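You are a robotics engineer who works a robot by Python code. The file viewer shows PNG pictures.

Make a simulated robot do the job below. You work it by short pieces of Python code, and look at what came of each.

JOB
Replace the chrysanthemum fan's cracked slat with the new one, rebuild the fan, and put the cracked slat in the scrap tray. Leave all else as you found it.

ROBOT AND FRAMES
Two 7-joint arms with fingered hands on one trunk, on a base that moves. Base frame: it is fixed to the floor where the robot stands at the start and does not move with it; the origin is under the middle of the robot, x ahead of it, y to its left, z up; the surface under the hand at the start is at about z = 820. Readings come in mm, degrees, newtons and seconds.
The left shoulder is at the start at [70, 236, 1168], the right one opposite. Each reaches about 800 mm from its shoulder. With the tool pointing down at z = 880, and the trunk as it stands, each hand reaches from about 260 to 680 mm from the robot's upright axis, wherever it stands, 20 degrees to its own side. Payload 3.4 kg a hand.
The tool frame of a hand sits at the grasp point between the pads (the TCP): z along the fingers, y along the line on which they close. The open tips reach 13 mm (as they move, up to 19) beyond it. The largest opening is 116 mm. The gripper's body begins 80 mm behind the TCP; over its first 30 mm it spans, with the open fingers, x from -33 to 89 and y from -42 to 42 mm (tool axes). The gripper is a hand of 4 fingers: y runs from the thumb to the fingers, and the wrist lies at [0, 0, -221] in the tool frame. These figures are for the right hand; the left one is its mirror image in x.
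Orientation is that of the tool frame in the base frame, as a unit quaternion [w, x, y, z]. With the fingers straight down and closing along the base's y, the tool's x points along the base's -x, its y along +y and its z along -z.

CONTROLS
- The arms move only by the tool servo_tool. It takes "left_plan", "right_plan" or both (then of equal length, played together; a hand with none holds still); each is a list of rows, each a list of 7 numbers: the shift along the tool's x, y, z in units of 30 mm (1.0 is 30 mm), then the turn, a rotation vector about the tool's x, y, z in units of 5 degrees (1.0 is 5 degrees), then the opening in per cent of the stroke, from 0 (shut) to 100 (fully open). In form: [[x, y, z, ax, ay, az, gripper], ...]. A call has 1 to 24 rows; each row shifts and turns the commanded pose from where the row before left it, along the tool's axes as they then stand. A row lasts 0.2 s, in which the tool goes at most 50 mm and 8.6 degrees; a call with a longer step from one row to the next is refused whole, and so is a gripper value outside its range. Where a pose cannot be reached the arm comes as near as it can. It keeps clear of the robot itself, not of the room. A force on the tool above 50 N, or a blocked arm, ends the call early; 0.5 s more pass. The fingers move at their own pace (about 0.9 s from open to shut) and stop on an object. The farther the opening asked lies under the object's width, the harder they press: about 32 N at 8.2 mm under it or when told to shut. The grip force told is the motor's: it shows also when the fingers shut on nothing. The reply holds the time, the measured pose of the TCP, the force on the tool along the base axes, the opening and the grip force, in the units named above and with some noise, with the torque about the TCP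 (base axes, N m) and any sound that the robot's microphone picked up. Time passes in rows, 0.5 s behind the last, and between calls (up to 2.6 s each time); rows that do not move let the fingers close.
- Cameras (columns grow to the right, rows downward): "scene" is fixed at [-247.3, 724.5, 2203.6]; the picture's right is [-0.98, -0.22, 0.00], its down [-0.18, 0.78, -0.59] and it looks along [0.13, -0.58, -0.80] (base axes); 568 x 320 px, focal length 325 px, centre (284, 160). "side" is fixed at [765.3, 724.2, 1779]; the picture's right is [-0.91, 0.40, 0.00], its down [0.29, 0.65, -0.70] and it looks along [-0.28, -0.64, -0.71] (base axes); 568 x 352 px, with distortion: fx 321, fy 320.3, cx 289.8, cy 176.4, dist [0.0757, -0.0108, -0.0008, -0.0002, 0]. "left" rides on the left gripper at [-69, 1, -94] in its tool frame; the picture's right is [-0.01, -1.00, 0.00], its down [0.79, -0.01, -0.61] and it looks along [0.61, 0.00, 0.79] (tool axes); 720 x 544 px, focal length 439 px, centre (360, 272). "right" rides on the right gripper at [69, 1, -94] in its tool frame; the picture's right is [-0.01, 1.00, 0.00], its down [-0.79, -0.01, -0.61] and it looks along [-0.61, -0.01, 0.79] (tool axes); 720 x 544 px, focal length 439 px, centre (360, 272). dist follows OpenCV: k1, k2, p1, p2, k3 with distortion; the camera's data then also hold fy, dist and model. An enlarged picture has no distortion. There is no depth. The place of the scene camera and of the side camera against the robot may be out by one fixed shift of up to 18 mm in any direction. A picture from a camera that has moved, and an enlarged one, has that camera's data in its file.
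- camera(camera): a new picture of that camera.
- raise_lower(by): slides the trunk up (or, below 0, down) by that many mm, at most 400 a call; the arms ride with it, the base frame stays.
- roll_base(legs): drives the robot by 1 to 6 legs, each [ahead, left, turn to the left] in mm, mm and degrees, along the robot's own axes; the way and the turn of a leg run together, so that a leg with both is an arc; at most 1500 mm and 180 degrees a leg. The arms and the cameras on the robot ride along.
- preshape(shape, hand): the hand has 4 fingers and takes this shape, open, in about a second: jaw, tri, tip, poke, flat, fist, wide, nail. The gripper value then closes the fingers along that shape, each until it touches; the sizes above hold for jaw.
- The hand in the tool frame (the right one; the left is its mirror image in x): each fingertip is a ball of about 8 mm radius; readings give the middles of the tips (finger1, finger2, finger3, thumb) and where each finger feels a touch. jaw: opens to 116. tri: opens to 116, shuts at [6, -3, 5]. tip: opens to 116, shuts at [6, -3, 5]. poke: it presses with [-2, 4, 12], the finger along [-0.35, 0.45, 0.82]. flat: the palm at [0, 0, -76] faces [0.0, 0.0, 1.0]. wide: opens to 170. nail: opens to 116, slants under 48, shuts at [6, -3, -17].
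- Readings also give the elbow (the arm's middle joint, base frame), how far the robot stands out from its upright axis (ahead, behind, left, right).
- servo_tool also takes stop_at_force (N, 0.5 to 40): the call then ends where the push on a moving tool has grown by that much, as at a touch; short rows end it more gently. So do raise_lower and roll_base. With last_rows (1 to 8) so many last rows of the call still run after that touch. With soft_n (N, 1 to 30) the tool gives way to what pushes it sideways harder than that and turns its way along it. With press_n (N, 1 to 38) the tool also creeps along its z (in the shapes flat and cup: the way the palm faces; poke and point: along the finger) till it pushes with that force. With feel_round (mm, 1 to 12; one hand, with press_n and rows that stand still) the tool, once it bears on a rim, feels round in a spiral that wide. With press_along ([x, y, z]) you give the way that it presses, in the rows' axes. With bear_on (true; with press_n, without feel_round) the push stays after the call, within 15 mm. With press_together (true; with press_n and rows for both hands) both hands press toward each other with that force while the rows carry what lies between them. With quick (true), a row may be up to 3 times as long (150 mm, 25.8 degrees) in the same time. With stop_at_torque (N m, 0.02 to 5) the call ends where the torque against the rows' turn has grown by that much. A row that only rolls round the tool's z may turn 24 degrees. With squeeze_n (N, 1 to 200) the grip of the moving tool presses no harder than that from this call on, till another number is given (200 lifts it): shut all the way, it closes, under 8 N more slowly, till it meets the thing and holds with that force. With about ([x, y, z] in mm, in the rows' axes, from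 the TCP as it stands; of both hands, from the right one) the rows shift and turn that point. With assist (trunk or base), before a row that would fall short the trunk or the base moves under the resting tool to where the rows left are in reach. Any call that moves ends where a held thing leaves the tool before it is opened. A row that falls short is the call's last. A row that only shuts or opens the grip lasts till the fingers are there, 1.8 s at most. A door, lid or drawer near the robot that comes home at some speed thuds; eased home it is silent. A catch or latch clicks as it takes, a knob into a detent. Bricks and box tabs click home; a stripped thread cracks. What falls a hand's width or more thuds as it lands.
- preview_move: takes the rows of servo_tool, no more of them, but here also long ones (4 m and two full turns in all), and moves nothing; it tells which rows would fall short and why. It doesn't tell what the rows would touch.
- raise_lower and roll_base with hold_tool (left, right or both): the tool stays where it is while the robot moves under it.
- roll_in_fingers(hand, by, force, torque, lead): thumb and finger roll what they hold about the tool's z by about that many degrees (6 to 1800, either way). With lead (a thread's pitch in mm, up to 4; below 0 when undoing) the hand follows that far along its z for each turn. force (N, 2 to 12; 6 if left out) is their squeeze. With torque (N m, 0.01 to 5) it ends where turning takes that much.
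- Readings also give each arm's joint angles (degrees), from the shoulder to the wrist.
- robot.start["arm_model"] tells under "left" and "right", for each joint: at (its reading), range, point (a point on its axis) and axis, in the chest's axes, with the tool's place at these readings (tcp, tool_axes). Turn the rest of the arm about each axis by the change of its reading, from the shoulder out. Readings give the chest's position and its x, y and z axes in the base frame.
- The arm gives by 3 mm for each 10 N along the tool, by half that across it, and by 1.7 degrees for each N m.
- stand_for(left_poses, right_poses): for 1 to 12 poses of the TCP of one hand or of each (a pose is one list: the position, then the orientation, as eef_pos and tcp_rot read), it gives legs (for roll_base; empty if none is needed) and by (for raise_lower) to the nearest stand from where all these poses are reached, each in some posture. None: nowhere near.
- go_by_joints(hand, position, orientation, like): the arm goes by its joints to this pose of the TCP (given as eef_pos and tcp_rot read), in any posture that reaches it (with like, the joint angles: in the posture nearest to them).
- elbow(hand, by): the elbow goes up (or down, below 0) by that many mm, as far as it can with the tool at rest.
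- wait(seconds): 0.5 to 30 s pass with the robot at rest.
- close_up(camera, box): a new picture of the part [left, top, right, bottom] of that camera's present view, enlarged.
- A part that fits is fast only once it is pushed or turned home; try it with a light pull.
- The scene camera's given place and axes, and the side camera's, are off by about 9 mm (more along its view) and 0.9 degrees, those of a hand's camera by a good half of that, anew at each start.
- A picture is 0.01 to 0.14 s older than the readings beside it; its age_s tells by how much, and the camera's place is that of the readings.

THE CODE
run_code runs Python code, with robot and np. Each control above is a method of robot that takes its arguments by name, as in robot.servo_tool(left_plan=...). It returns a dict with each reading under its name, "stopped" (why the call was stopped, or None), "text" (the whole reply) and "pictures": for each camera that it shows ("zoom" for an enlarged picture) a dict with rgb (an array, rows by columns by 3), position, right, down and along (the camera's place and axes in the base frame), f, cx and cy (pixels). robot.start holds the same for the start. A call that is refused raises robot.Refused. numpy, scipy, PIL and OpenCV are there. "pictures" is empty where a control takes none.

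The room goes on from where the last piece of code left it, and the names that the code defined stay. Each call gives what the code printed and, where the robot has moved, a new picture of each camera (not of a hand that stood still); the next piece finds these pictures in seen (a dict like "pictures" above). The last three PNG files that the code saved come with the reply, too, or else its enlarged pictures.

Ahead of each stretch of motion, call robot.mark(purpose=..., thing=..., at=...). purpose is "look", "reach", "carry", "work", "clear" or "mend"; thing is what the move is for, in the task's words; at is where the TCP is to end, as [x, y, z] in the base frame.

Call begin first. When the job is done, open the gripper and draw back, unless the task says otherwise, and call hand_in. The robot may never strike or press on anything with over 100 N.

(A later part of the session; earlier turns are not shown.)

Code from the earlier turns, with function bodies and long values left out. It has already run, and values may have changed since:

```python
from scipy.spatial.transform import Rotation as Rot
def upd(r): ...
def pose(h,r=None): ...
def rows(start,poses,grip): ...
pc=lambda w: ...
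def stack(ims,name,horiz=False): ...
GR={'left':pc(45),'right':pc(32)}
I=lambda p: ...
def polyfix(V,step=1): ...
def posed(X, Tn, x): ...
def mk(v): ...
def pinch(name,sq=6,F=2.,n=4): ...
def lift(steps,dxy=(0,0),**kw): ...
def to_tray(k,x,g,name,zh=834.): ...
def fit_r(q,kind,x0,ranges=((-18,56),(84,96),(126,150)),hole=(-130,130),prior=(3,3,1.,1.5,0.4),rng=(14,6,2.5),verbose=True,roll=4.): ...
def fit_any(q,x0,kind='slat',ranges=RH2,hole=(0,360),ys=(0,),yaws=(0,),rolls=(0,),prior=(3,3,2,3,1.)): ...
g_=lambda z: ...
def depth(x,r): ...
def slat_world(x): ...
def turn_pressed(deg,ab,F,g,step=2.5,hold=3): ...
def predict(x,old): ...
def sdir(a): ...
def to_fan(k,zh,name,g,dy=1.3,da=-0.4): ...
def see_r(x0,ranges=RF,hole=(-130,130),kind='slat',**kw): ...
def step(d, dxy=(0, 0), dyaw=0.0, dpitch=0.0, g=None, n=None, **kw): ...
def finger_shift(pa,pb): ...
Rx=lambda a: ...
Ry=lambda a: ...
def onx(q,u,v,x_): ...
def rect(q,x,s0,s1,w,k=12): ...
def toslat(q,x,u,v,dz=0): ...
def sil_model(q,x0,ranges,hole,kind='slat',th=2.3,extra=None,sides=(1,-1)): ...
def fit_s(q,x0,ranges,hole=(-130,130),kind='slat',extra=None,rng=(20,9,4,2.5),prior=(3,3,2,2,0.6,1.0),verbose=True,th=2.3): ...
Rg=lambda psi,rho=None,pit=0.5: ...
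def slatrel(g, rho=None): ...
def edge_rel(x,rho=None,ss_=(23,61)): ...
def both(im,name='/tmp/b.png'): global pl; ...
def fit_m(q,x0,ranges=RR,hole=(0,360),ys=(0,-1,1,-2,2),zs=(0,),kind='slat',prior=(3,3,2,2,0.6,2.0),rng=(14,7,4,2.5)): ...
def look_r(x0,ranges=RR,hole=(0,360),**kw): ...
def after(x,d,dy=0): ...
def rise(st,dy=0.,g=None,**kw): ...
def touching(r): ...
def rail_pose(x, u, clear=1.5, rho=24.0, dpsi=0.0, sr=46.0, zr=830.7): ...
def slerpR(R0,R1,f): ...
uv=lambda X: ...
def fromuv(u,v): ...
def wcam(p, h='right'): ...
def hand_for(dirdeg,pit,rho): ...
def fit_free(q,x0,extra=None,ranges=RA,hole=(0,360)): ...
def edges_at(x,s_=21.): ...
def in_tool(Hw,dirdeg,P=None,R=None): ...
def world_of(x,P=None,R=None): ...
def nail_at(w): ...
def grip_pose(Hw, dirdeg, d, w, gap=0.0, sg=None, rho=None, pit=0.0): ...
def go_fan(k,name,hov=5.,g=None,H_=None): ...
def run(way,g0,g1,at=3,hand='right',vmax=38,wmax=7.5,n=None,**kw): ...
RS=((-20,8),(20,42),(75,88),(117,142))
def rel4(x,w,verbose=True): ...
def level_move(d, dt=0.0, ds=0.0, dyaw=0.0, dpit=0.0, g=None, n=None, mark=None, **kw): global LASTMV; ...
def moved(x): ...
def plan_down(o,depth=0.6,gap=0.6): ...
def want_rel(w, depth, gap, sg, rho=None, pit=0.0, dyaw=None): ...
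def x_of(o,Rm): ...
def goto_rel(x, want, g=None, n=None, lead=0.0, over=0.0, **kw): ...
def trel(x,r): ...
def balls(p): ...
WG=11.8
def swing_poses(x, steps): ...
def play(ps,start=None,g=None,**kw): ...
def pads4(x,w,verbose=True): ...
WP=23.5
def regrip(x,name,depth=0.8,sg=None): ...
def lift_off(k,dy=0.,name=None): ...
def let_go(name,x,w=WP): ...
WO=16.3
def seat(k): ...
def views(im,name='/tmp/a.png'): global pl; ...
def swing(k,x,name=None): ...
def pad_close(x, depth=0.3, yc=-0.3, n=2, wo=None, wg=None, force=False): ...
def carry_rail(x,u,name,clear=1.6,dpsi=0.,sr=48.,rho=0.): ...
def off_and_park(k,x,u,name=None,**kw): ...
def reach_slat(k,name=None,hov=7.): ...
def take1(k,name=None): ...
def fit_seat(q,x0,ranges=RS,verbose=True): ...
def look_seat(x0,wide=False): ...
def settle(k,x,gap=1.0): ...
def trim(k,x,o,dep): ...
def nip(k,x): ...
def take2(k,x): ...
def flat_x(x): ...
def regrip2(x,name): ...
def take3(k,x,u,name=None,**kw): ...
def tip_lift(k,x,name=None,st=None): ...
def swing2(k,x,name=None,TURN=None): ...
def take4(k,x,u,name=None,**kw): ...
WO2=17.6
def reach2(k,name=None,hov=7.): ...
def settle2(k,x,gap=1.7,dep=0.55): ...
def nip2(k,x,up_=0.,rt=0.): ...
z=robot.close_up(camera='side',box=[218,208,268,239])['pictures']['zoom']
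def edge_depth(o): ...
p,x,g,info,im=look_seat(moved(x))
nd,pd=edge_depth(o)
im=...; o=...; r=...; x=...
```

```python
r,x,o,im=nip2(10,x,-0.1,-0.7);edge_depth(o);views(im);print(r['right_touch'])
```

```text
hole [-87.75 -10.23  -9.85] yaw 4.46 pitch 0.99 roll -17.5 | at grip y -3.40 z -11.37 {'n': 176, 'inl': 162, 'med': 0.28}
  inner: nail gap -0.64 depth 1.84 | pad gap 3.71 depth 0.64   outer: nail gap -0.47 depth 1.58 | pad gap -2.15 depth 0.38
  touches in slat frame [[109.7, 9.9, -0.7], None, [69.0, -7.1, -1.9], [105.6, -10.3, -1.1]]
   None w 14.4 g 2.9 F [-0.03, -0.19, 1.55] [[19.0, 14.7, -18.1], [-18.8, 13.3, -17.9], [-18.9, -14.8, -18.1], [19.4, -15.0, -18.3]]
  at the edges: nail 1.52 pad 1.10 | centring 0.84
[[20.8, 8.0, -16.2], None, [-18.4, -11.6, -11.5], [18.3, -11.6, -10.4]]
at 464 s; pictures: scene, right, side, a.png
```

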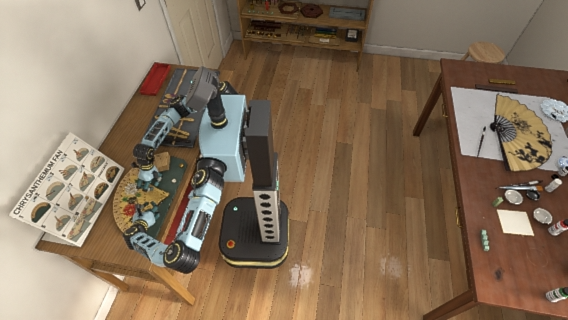

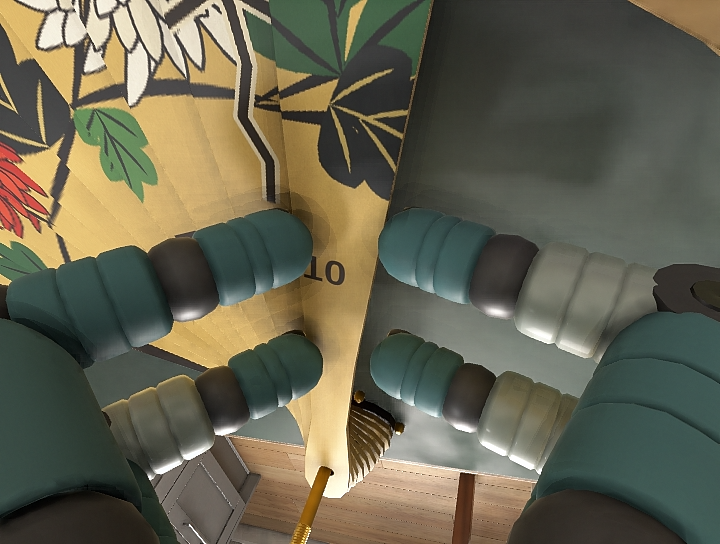

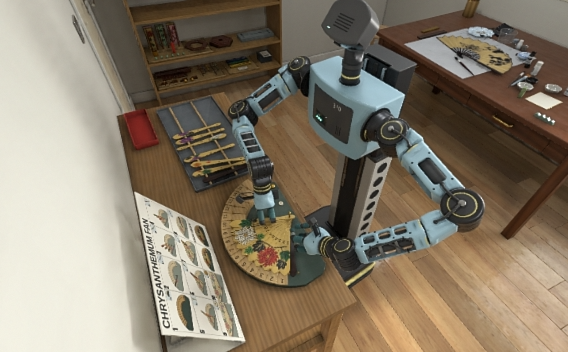

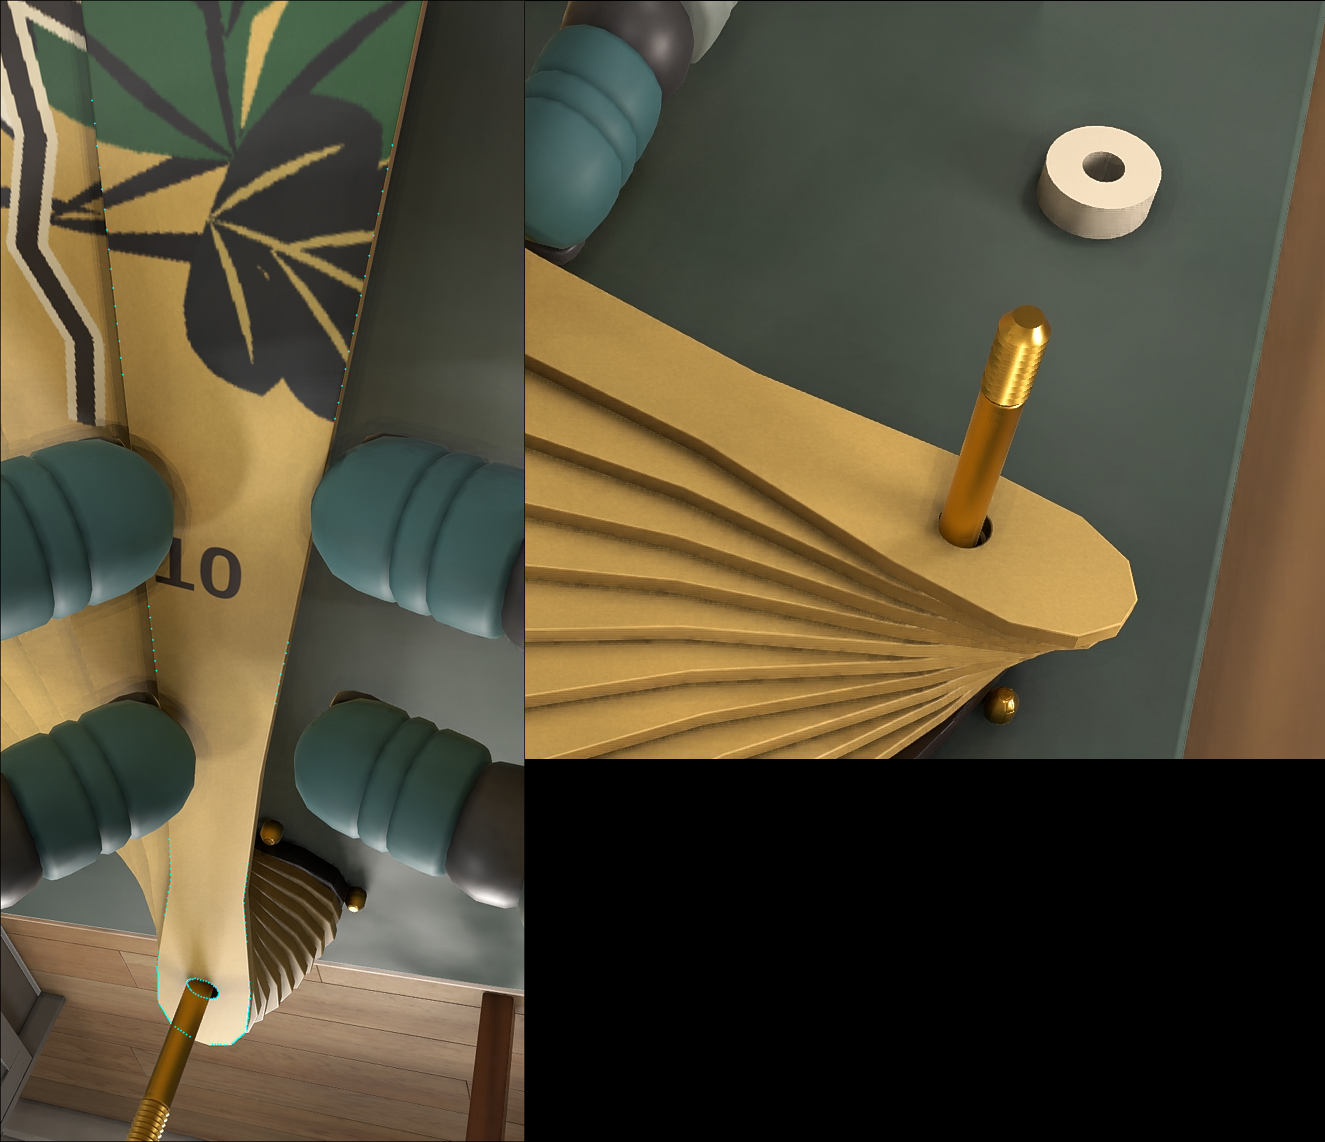

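```python
r,x,o,im=nip2(10,x,0.8,0.);edge_depth(o);views(im);print(r['right_touch'])
```

```text
hole [-88.13  -9.58  -8.96] yaw 3.97 pitch 0.99 roll -18.0 | at grip y -3.48 z -10.48 {'n': 176, 'inl': 171, 'med': 0.3}
  inner: nail gap -0.85 depth 0.91 | pad gap 3.90 depth -0.06   outer: nail gap -0.99 depth 0.72 | pad gap -1.65 depth -0.24
  touches in slat frame [[109.7, 10.0, -1.4], None, [69.3, -8.2, -1.7], [103.3, -10.5, -0.9]]
   None w 13.8 g 2.4 F [-0.08, 0.32, 0.89] [[19.4, 14.1, -17.7], [-18.8, 13.3, -17.9], [-18.9, -14.8, -18.1], [19.4, -15.0, -18.3]]
  at the edges: nail 0.51 pad 0.31 | centring 0.33
[[20.6, 7.6, -16.1], None, [-18.4, -12.5, -10.1], [15.7, -12.1, -9.2]]
at 465 s; pictures: scene, side, a.png
```

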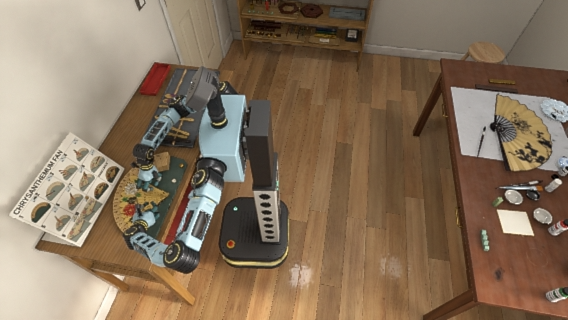

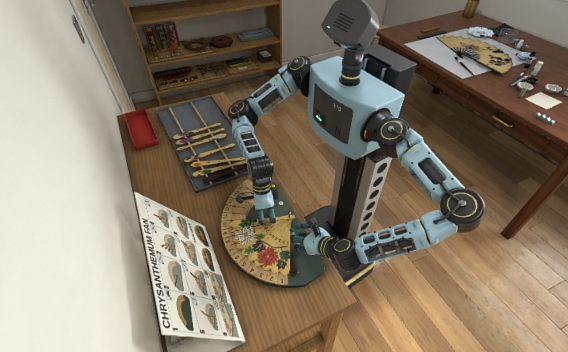

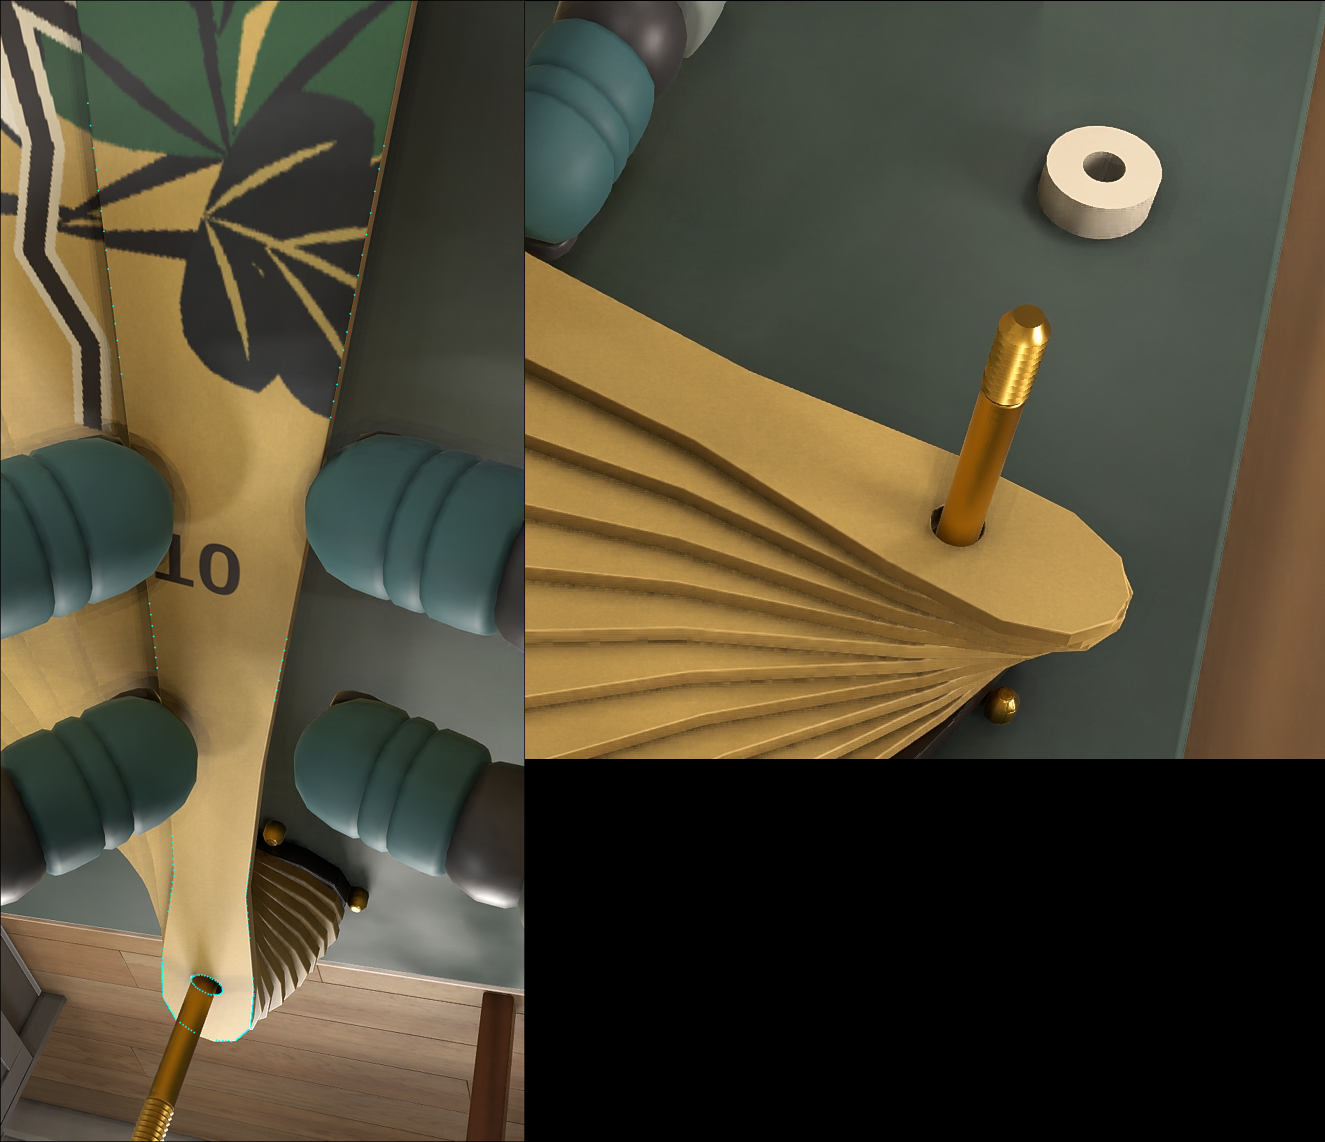

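```python
r,x,info,im=tip_lift(10,x,st=[(0.4,0.05,0.2),(1.2,0.05,0.5),(2.5,0.05,0.9),(4.2,0.,1.3),(5.7,0.,1.5),(6.5,0.,1.5)]);views(im)
P,R=pose('right');Rm=R@Rot.from_euler('ZYX',x[3:6],degrees=True).as_matrix();pit=np.degrees(np.arcsin(Rm[2,0]))
if r['stopped'] is None and pit>5.5 and len(touching(r))>=2 and info['inl']>0.8*info['n']:
    r,x,info,im=swing2(10,x);views(im)
```

```text
lift: None [0, 2, 3] [-0.3, 1.2, -0.5] w 13.8 g 2.7
  hole [-87.56  -8.55  -8.17] yaw 3.39 pitch 1.55 roll -19.3 | at grip y -3.38 z -10.54 {'n': 176, 'inl': 169, 'med': 0.31}
  inner: nail gap -0.55 depth 0.53 | pad gap 3.73 depth 0.20   outer: nail gap -0.93 depth 0.75 | pad gap -1.58 depth 0.42
  world: hole [464.37 105.52 861.74] dir -14.6 tilt [7.11 2.67]
  touches in slat frame [[107.6, 10.6, -0.7], None, [68.6, -8.0, -1.2], [105.5, -10.7, -0.5]]
  swing -26.2: stopped in row 11 (right hand): the held thing left the tool; the commanded pose is now the measured one [2] [0.4, 0.4, 0.2] w 11.3
  hole [-86.   -10.94 -10.5 ] yaw 4.54 pitch -0.74 roll -32.7 | at grip y -4.14 z -9.38 {'n': 163, 'inl': 106, 'med': 0.71}
  inner: nail gap -1.68 depth -0.82 | pad gap 4.44 depth 4.83   outer: nail gap -2.26 depth -2.85 | pad gap -0.67 depth 2.79
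  world: hole [465.9  105.82 861.92] dir -41.3 tilt [ 1.41 16.17]
at 469 s; pictures: scene, right, side, a.png
```

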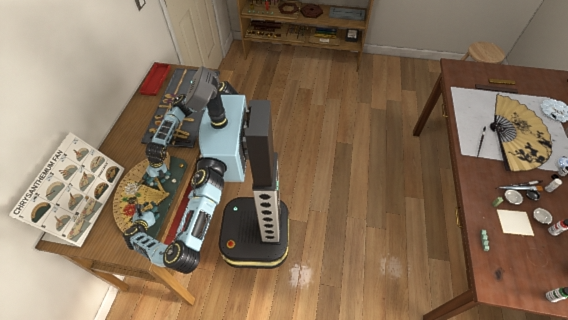

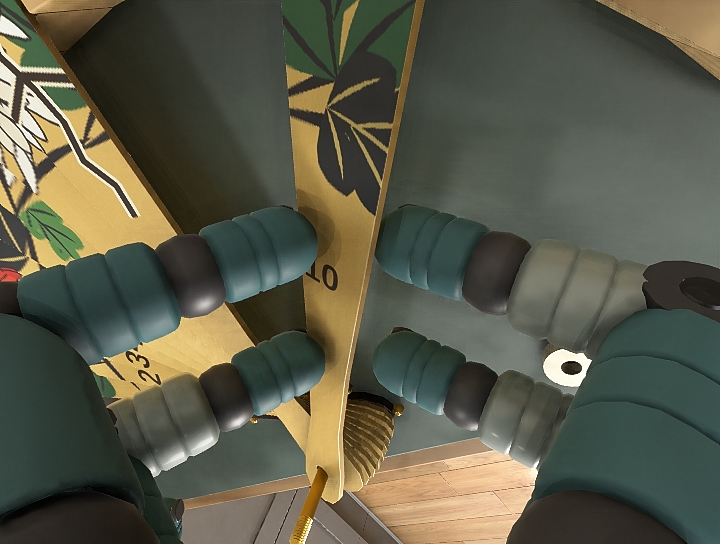

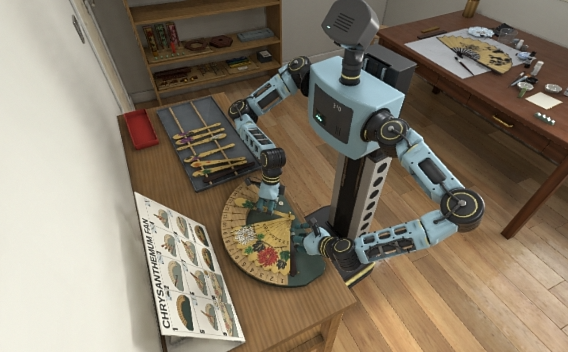

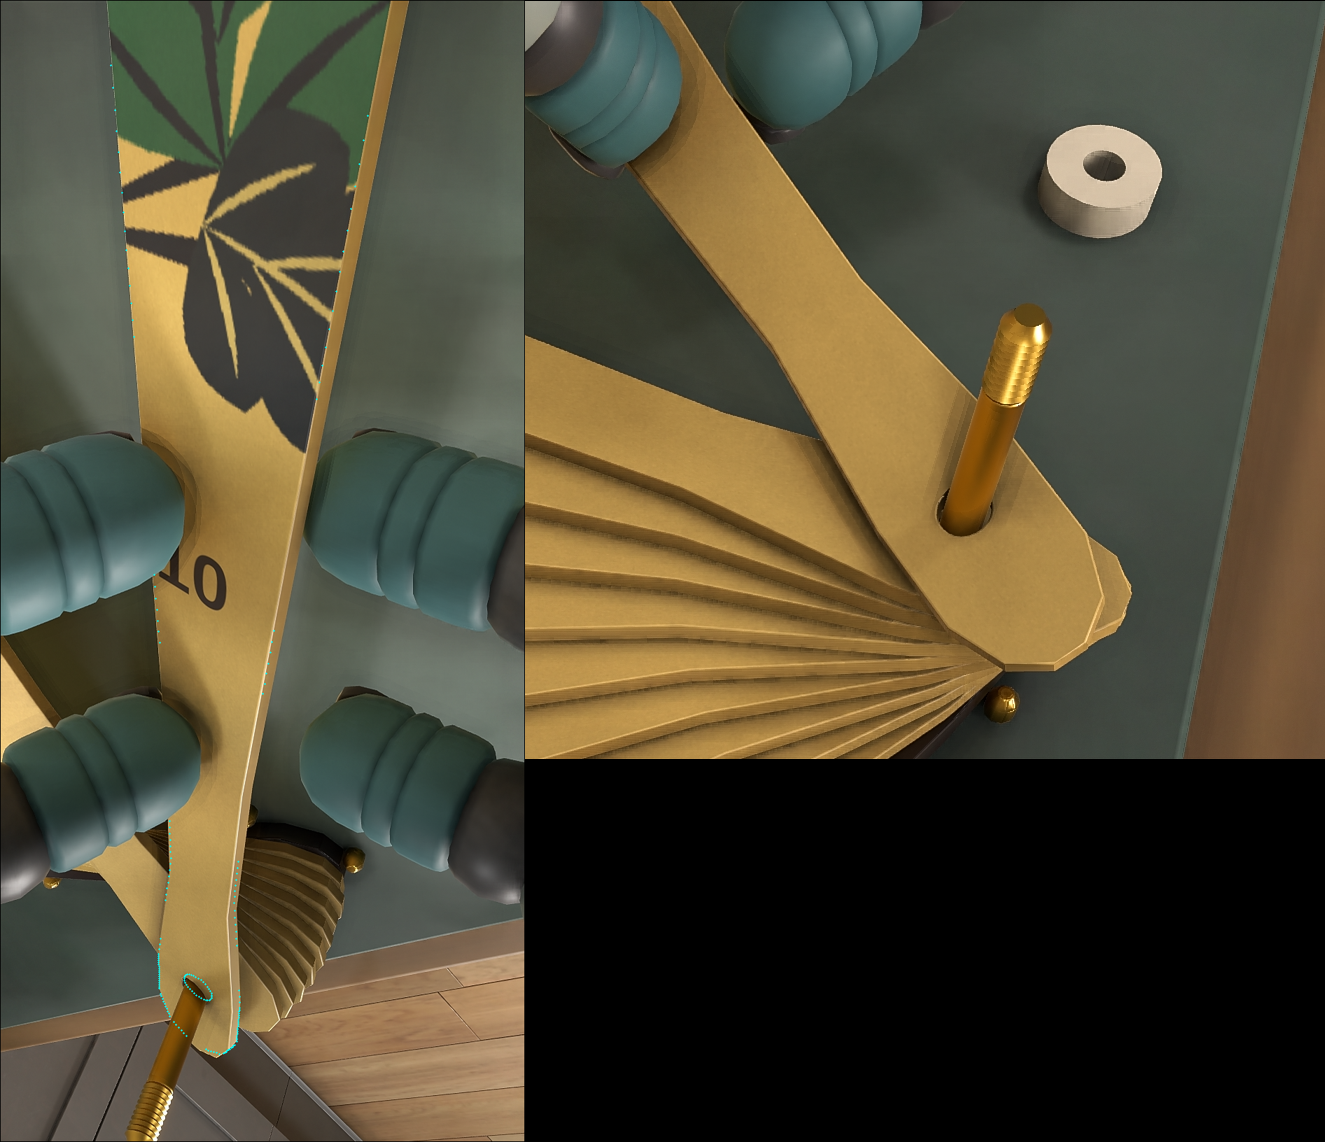

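```python
p,x,g,info,im=look_r(np.array([-87.3,-10.3,-10.8,4.,1.5,-39.]),ranges=RS,hole=(0,360),ys=(0,-1,1),zs=(0,1.5,-1.5),prior=(3,3,3,3,2.0,4.0));rel4(x,WG);slat_world(x);views(im)
z=robot.close_up(camera='side',box=[218,185,278,222])['pictures']['zoom'];a=I(z)
z=robot.close_up(camera='scene',box=[120,148,170,176])['pictures']['zoom'];stack([a,I(z)],'/tmp/b.png')
```

```text
hole [-87.18 -11.8  -10.68] yaw 4.80 pitch 1.86 roll -40.1 | at grip y -4.51 z -13.52 {'n': 178, 'inl': 148, 'med': 0.32}
  inner: nail gap -0.15 depth 1.22 | pad gap 1.70 depth 10.19   outer: nail gap 0.23 depth 0.11 | pad gap -4.37 depth 9.09
  world: hole [465.4  107.16 862.26] dir -42.3 tilt [ 3.83 23.53]
at 469 s; pictures: a.png, b.png
```

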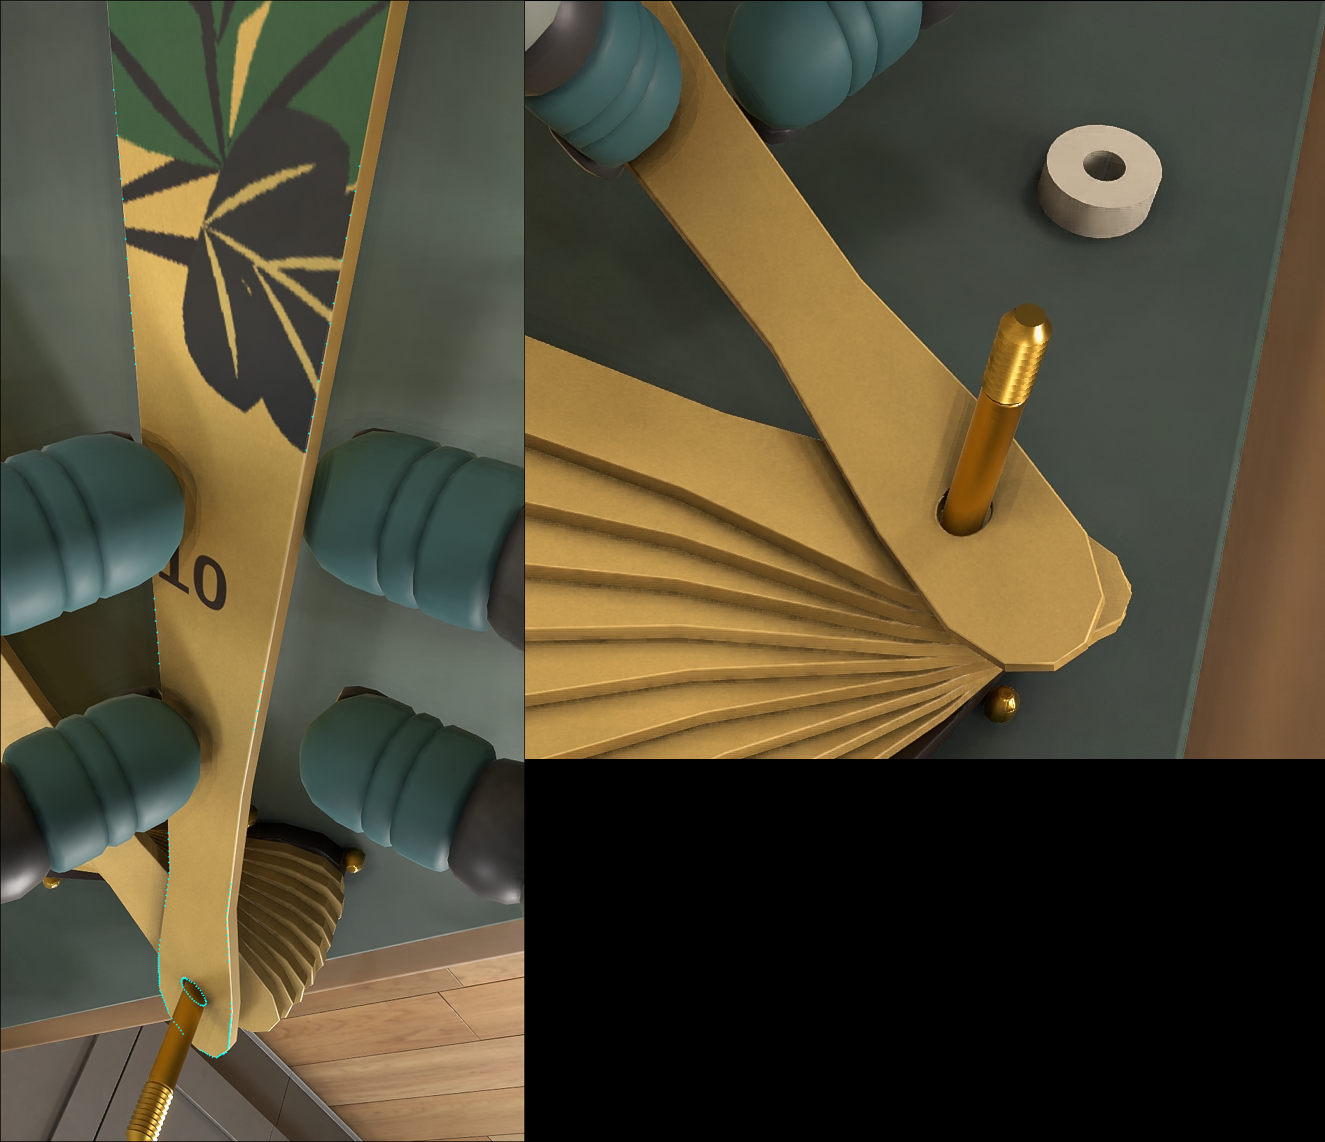

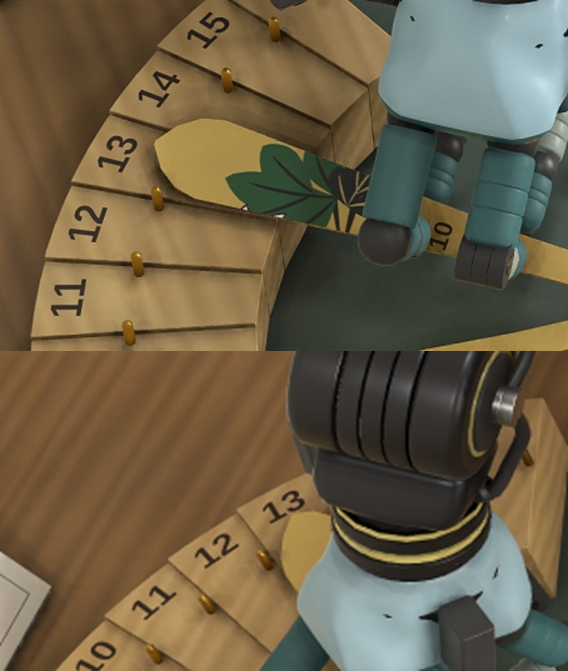

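```python
ps=swing_poses(x,[(0,0.8,0),(0,1.4,0),(0,1.4,0),(0,1.4,0)]);P,R=pose('right')
robot.mark(purpose='clear',thing='slat 10: let it lie on the free step',at=(P+R@ps[-1][0]).tolist())
r=play(ps,g=[pc(WG),pc(WG),pc(WP),pc(WP)])
x0=in_tool(np.r_[world_of(x)[0][:2],860.3],-41.);x0[4]+=2.3
p,x,g,info,im=look_r(x0,ranges=RS,hole=(0,360),ys=(0,-1.5,1.5),zs=(0,1.5,-1.5),prior=(3,3,3,3,2.0,5.0));slat_world(x);pads4(x,WP);views(im);print(r['stopped'],touching(r))
z=robot.close_up(camera='side',box=[218,185,278,222])['pictures']['zoom'];I(z).save('/tmp/b.png')
```

```text
hole [-87.47  -9.66  -8.78] yaw 4.53 pitch 0.52 roll -16.9 | at grip y -2.75 z -9.58 {'n': 176, 'inl': 170, 'med': 0.28}
  world: hole [465.17 106.16 860.61] dir -40.5 tilt [2.57 0.44]
  inner: left gap -1.66 depth -11.22 | right gap 9.07 depth 0.35   outer: left gap -1.53 depth -11.76 | right gap 3.26 depth -0.19
None []
at 471 s; pictures: scene, right, side, a.png, b.png
```

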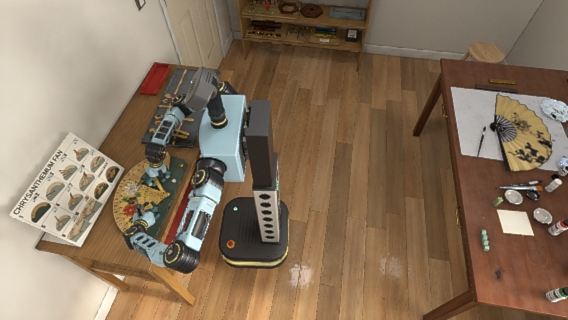

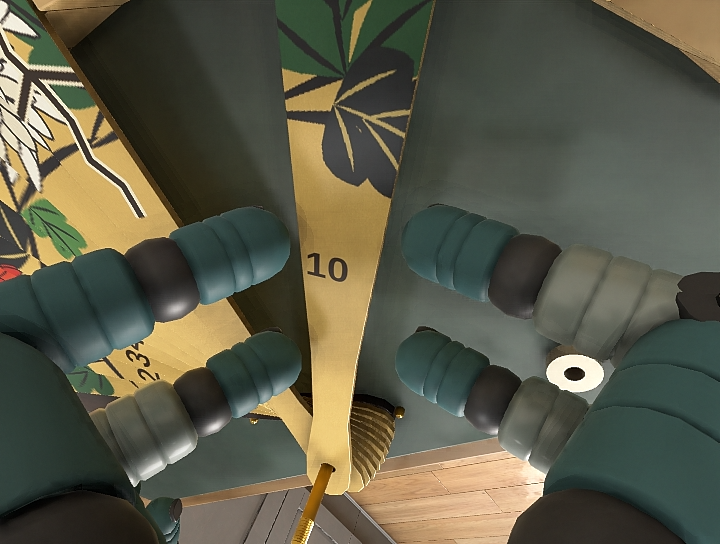

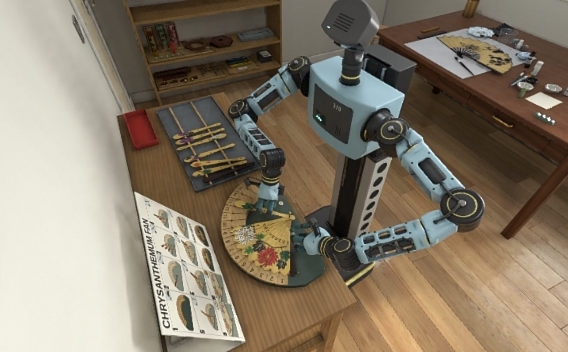

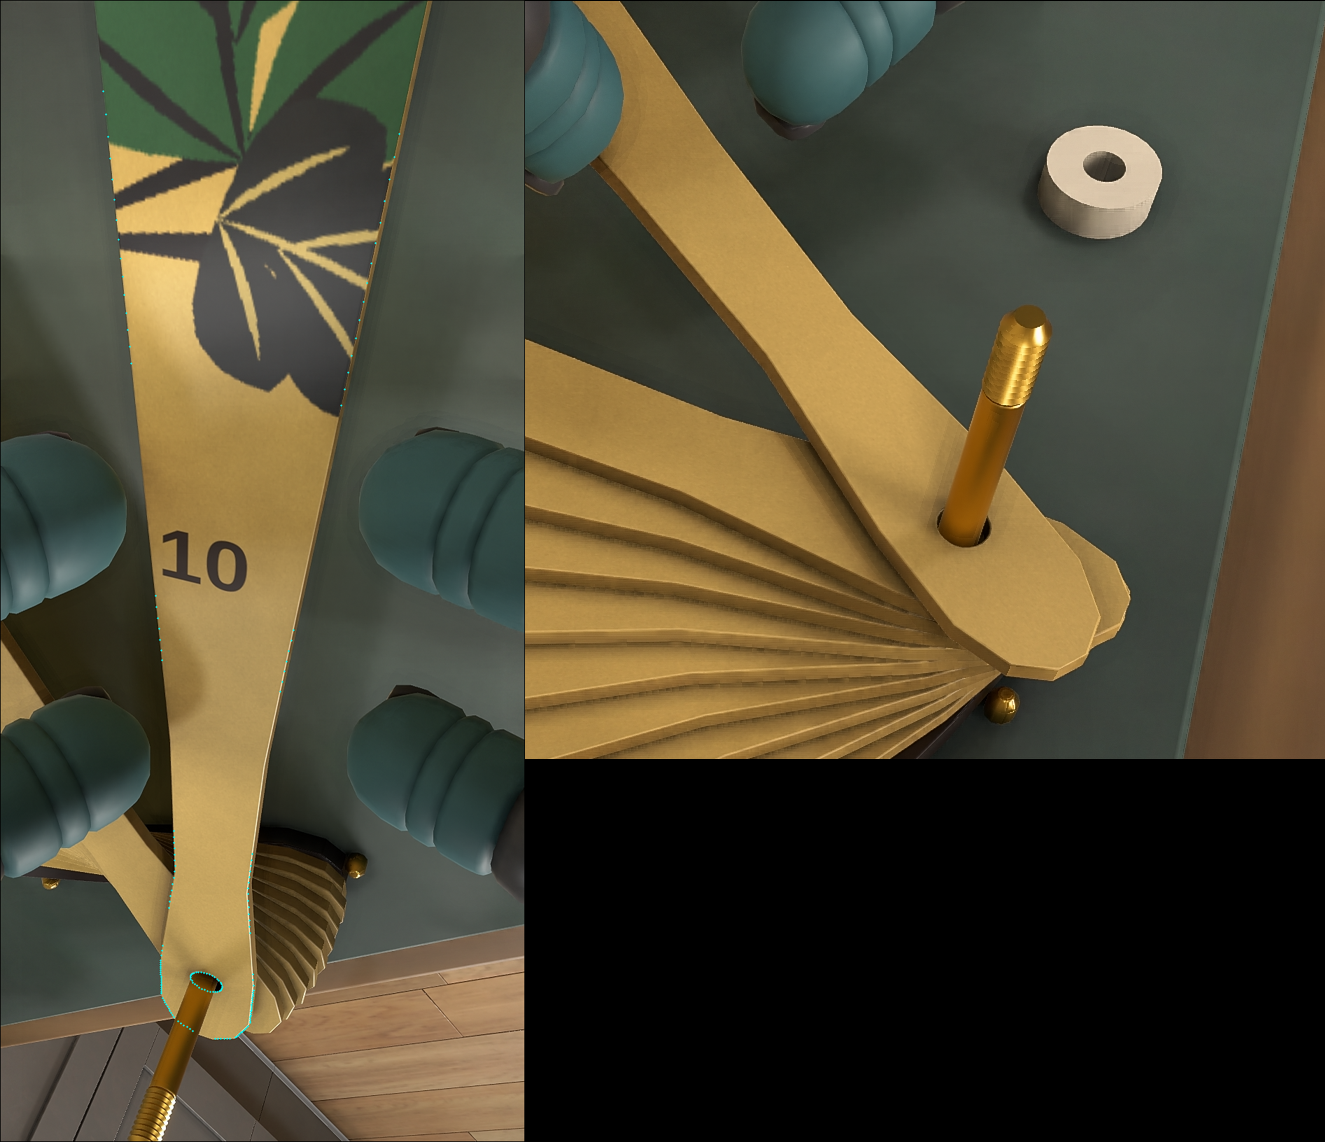

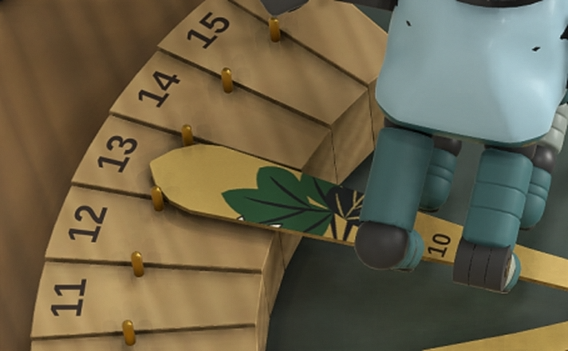

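```python
def regrip(x,name,depth=0.8,sg=None):
    P,R=pose('right');Rm=Rot.from_euler('ZYX',x[3:6],degrees=True).as_matrix()
    o=np.array([x[0] if sg is None else -sg,-0.55,-16.2-depth]);Rt=Rm;Pt=x[:3]-Rt@o
    Bc=np.array([0,19.5,-16.2]);B0=Bc.copy();B1=Pt+Rt@Bc;ps=[]
    for f,fs in ((0.12,0.6),(0.42,1.),(0.75,1.),(0.94,1.),(1,1.)):
        Rf=slerpR(np.eye(3),Rt,f);d=B1-B0;lat=Rm[:,1]*(d@Rm[:,1]);ps.append((B0+lat*fs+(d-lat)*f-Rf@Bc,Rf))
    robot.mark(purpose='reach',thing=name+': firm grip with the pads',at=(P+R@Pt).tolist())
    pl_=([] if GR['right']>pc(WP)-0.1 else [[0]*6+[pc(WP)]])+rows((np.zeros(3),np.eye(3)),ps,np.full(len(ps),pc(WP)))
    r=upd(robot.servo_tool(right_plan=pl_,squeeze_n=6));GR['right']=pc(WP)
    return r,np.r_[o,0,0,0]
r,x=take4(10,x,405,clear=2.2)
```

```text
hole [-87.01  -0.11 -16.18] yaw 0.13 pitch 0.10 roll -0.7 | at grip y 0.09 z -16.33 {'n': 180, 'inl': 166, 'med': 0.34}
  inner: left gap 5.30 depth -0.14 | right gap 4.10 depth 0.32   outer: left gap 2.54 depth -0.08 | right gap 1.16 depth 0.38
  world: hole [465.34 104.93 860.33] dir -40.4 tilt [2.55 0.36]
  hole [-86.8    0.18 -19.13] yaw 0.09 pitch -1.04 roll -0.1 | at grip y 0.32 z -17.56 {'n': 180, 'inl': 169, 'med': 0.41}
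  touches in slat frame [[106.2, 10.2, 1.2], [69.0, 7.2, 0.2], [68.3, -8.0, -0.2], [105.4, -10.7, 0.5]]
  corr False [0.  0.6 0.2] w 15.8 g 6.0 F [0.27, -0.07, 0.09] [0, 1, 2, 3]
  hole [-86.84   0.27 -18.47] yaw 0.12 pitch -0.83 roll 0.6 | at grip y 0.45 z -17.22 {'n': 182, 'inl': 172, 'med': 0.36}
  world: hole [464.29 104.26 899.33] dir -40.5 tilt [ 1.63 -0.88]
target [ 640.27 -599.58  819.47] 22
t 480.3 stopped None
  right [ 644.6 -598.6  819.2] yaw 5.62 z [0.015, -0.011, -1.0] F [0.4, 0.6, 0.5] T [-0.01, 0.04, -0.01] w 15.3 g 6.3
    tips [[19.6, 15.8, -18.1], [-18.7, 13.9, -19.2], [-17.8, -14.7, -19.2], [18.7, -15.8, -17.2]] q [50.9, 79.4, -66.5, 65.8, -90.6, 72.5, -100.4]
  | right_touch: [[19.6, 9.1, -17.7], [-18.1, 8.6, -18.9], [-17.9, -6.7, -19.1], [18.8, -10.2, -18.2]]
  | right joints allow a turn about the tool's z of: [270.0, -70.0]
  hole [-86.07  -0.05 -18.63] yaw 0.11 pitch -0.71 roll -1.4 | at grip y 0.11 z -17.56 {'n': 182, 'inl': 175, 'med': 0.32}
  world: hole [ 558.67 -606.77  836.68] dir 5.5 tilt [0.06 2.17]
  hole [-86.09  -0.14 -14.79] yaw 0.28 pitch -0.56 roll 0.2 | at grip y 0.27 z -13.95 {'n': 182, 'inl': 175, 'med': 0.32}
  world: hole [ 558.7  -606.72  832.83] dir 5.3 tilt [0.21 0.54]
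  inner: left gap 5.52 depth -2.00 | right gap 4.03 depth -2.12   outer: left gap 2.85 depth -2.37 | right gap 0.99 depth -2.50
t 481.3 stopped None
  right [ 644.6 -598.6  819.2] yaw 5.62 z [0.015, -0.011, -1.0] F [0.1, 0.3, 0.4] T [0.02, 0.0, 0.0] w 22.5 g 0.1
    tips [[18.8, 18.6, -16.8], [-19.4, 19.0, -18.1], [-19.3, -19.1, -18.8], [19.2, -19.9, -16.9]] q [50.9, 79.4, -66.5, 65.8, -90.6, 72.5, -100.4]
  | left_mean force: [-0.09, -0.06, -0.07]
  | right_mean force: [-0.02, -0.15, -0.01]
  | right joints allow a turn about the tool's z of: [270.0, -70.0]
(array([ 558.7 , -606.72,  832.83]), np.float64(5.338340976371039)) [404.52 -42.78]
at 481 s; pictures: scene, right, side, a.png
```

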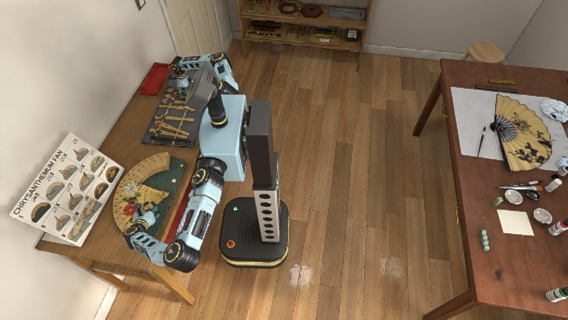

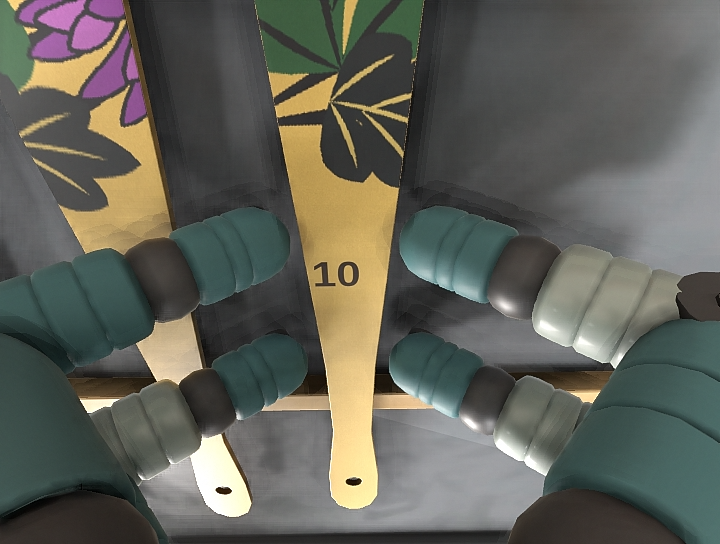

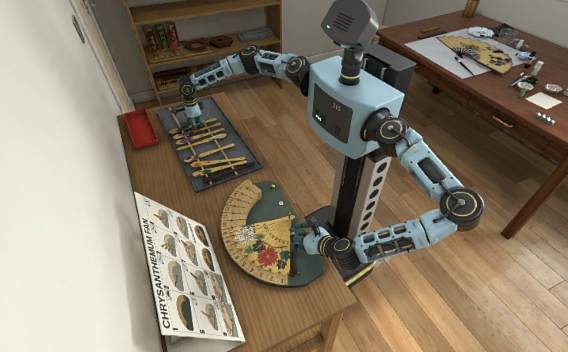

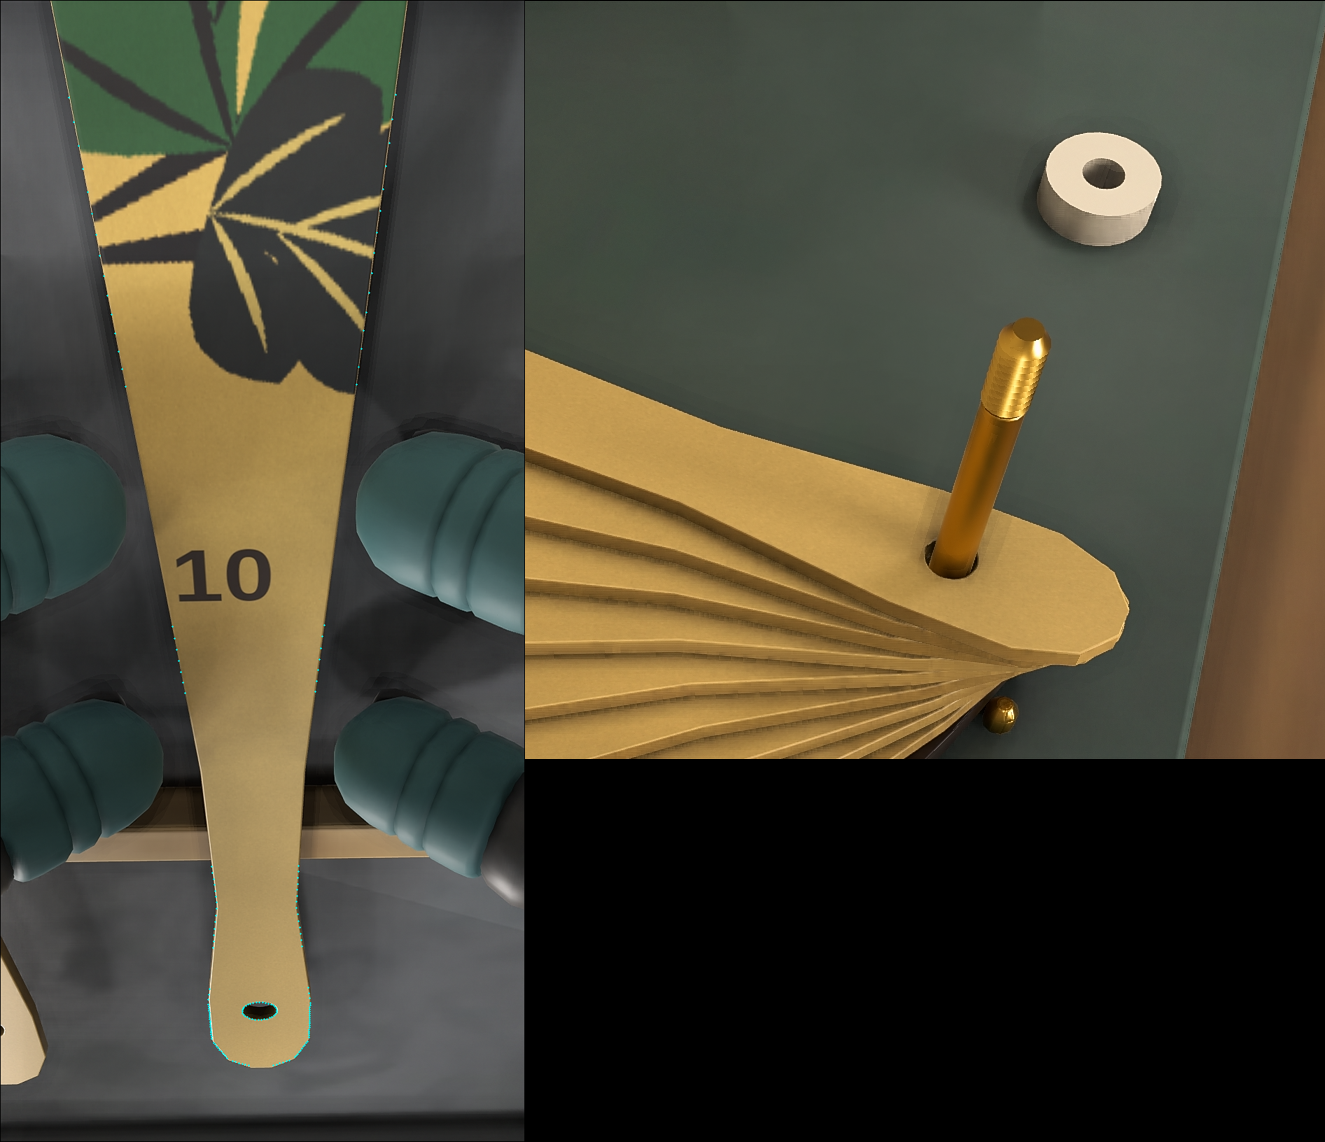

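```python
r,p,x,info,im=reach2(9,'cracked slat');views(im);print(touching(r),r['right_wrist_force'])
if info['inl']>0.85*info['n'] and not touching(r):
    GR['right']=pc(WO2);want=want_rel(WO,0.2,2.0,87.,rho=17.8,pit=0.3)
    r=goto_rel(x,want,n=5,over=0.7)
    p,x,g,info,im=look_seat(x_of(*want));o=rel4(x,WO);print('  w',r['right_grip_width'],r['right_wrist_force'],touching(r));nd,pd=edge_depth(o);views(im)
```

```text
22
  hole [-89.57  -5.66  -2.23] yaw 3.77 pitch 1.25 roll -18.9 | at grip y 0.22 z -4.17 {'n': 177, 'inl': 167, 'med': 0.31}
  world: hole [463.04 105.   855.5 ] dir -6.7 tilt [0.25 0.48]
  inner: nail gap 2.69 depth -7.20 | pad gap 4.43 depth -6.28   outer: nail gap 2.47 depth -7.23 | pad gap -1.05 depth -6.31
[] [0.3, 0.2, 0.2]
  move: down 7.91 side [-1.9   0.76 -0.26] turn [-1.12  0.14 -0.4 ]
  hole [-88.33  -9.71  -8.51] yaw 4.43 pitch 1.07 roll -17.4 | at grip y -2.89 z -10.16 {'n': 178, 'inl': 164, 'med': 0.3}
  inner: nail gap 1.60 depth -0.17 | pad gap 5.67 depth -0.02   outer: nail gap 1.77 depth -0.38 | pad gap -0.19 depth -0.23
  w 17.7 [0.9, 0.2, 0.1] []
  at the edges: nail 0.29 pad -0.17 | centring 0.98
at 488 s; pictures: scene, right, side, a.png
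```

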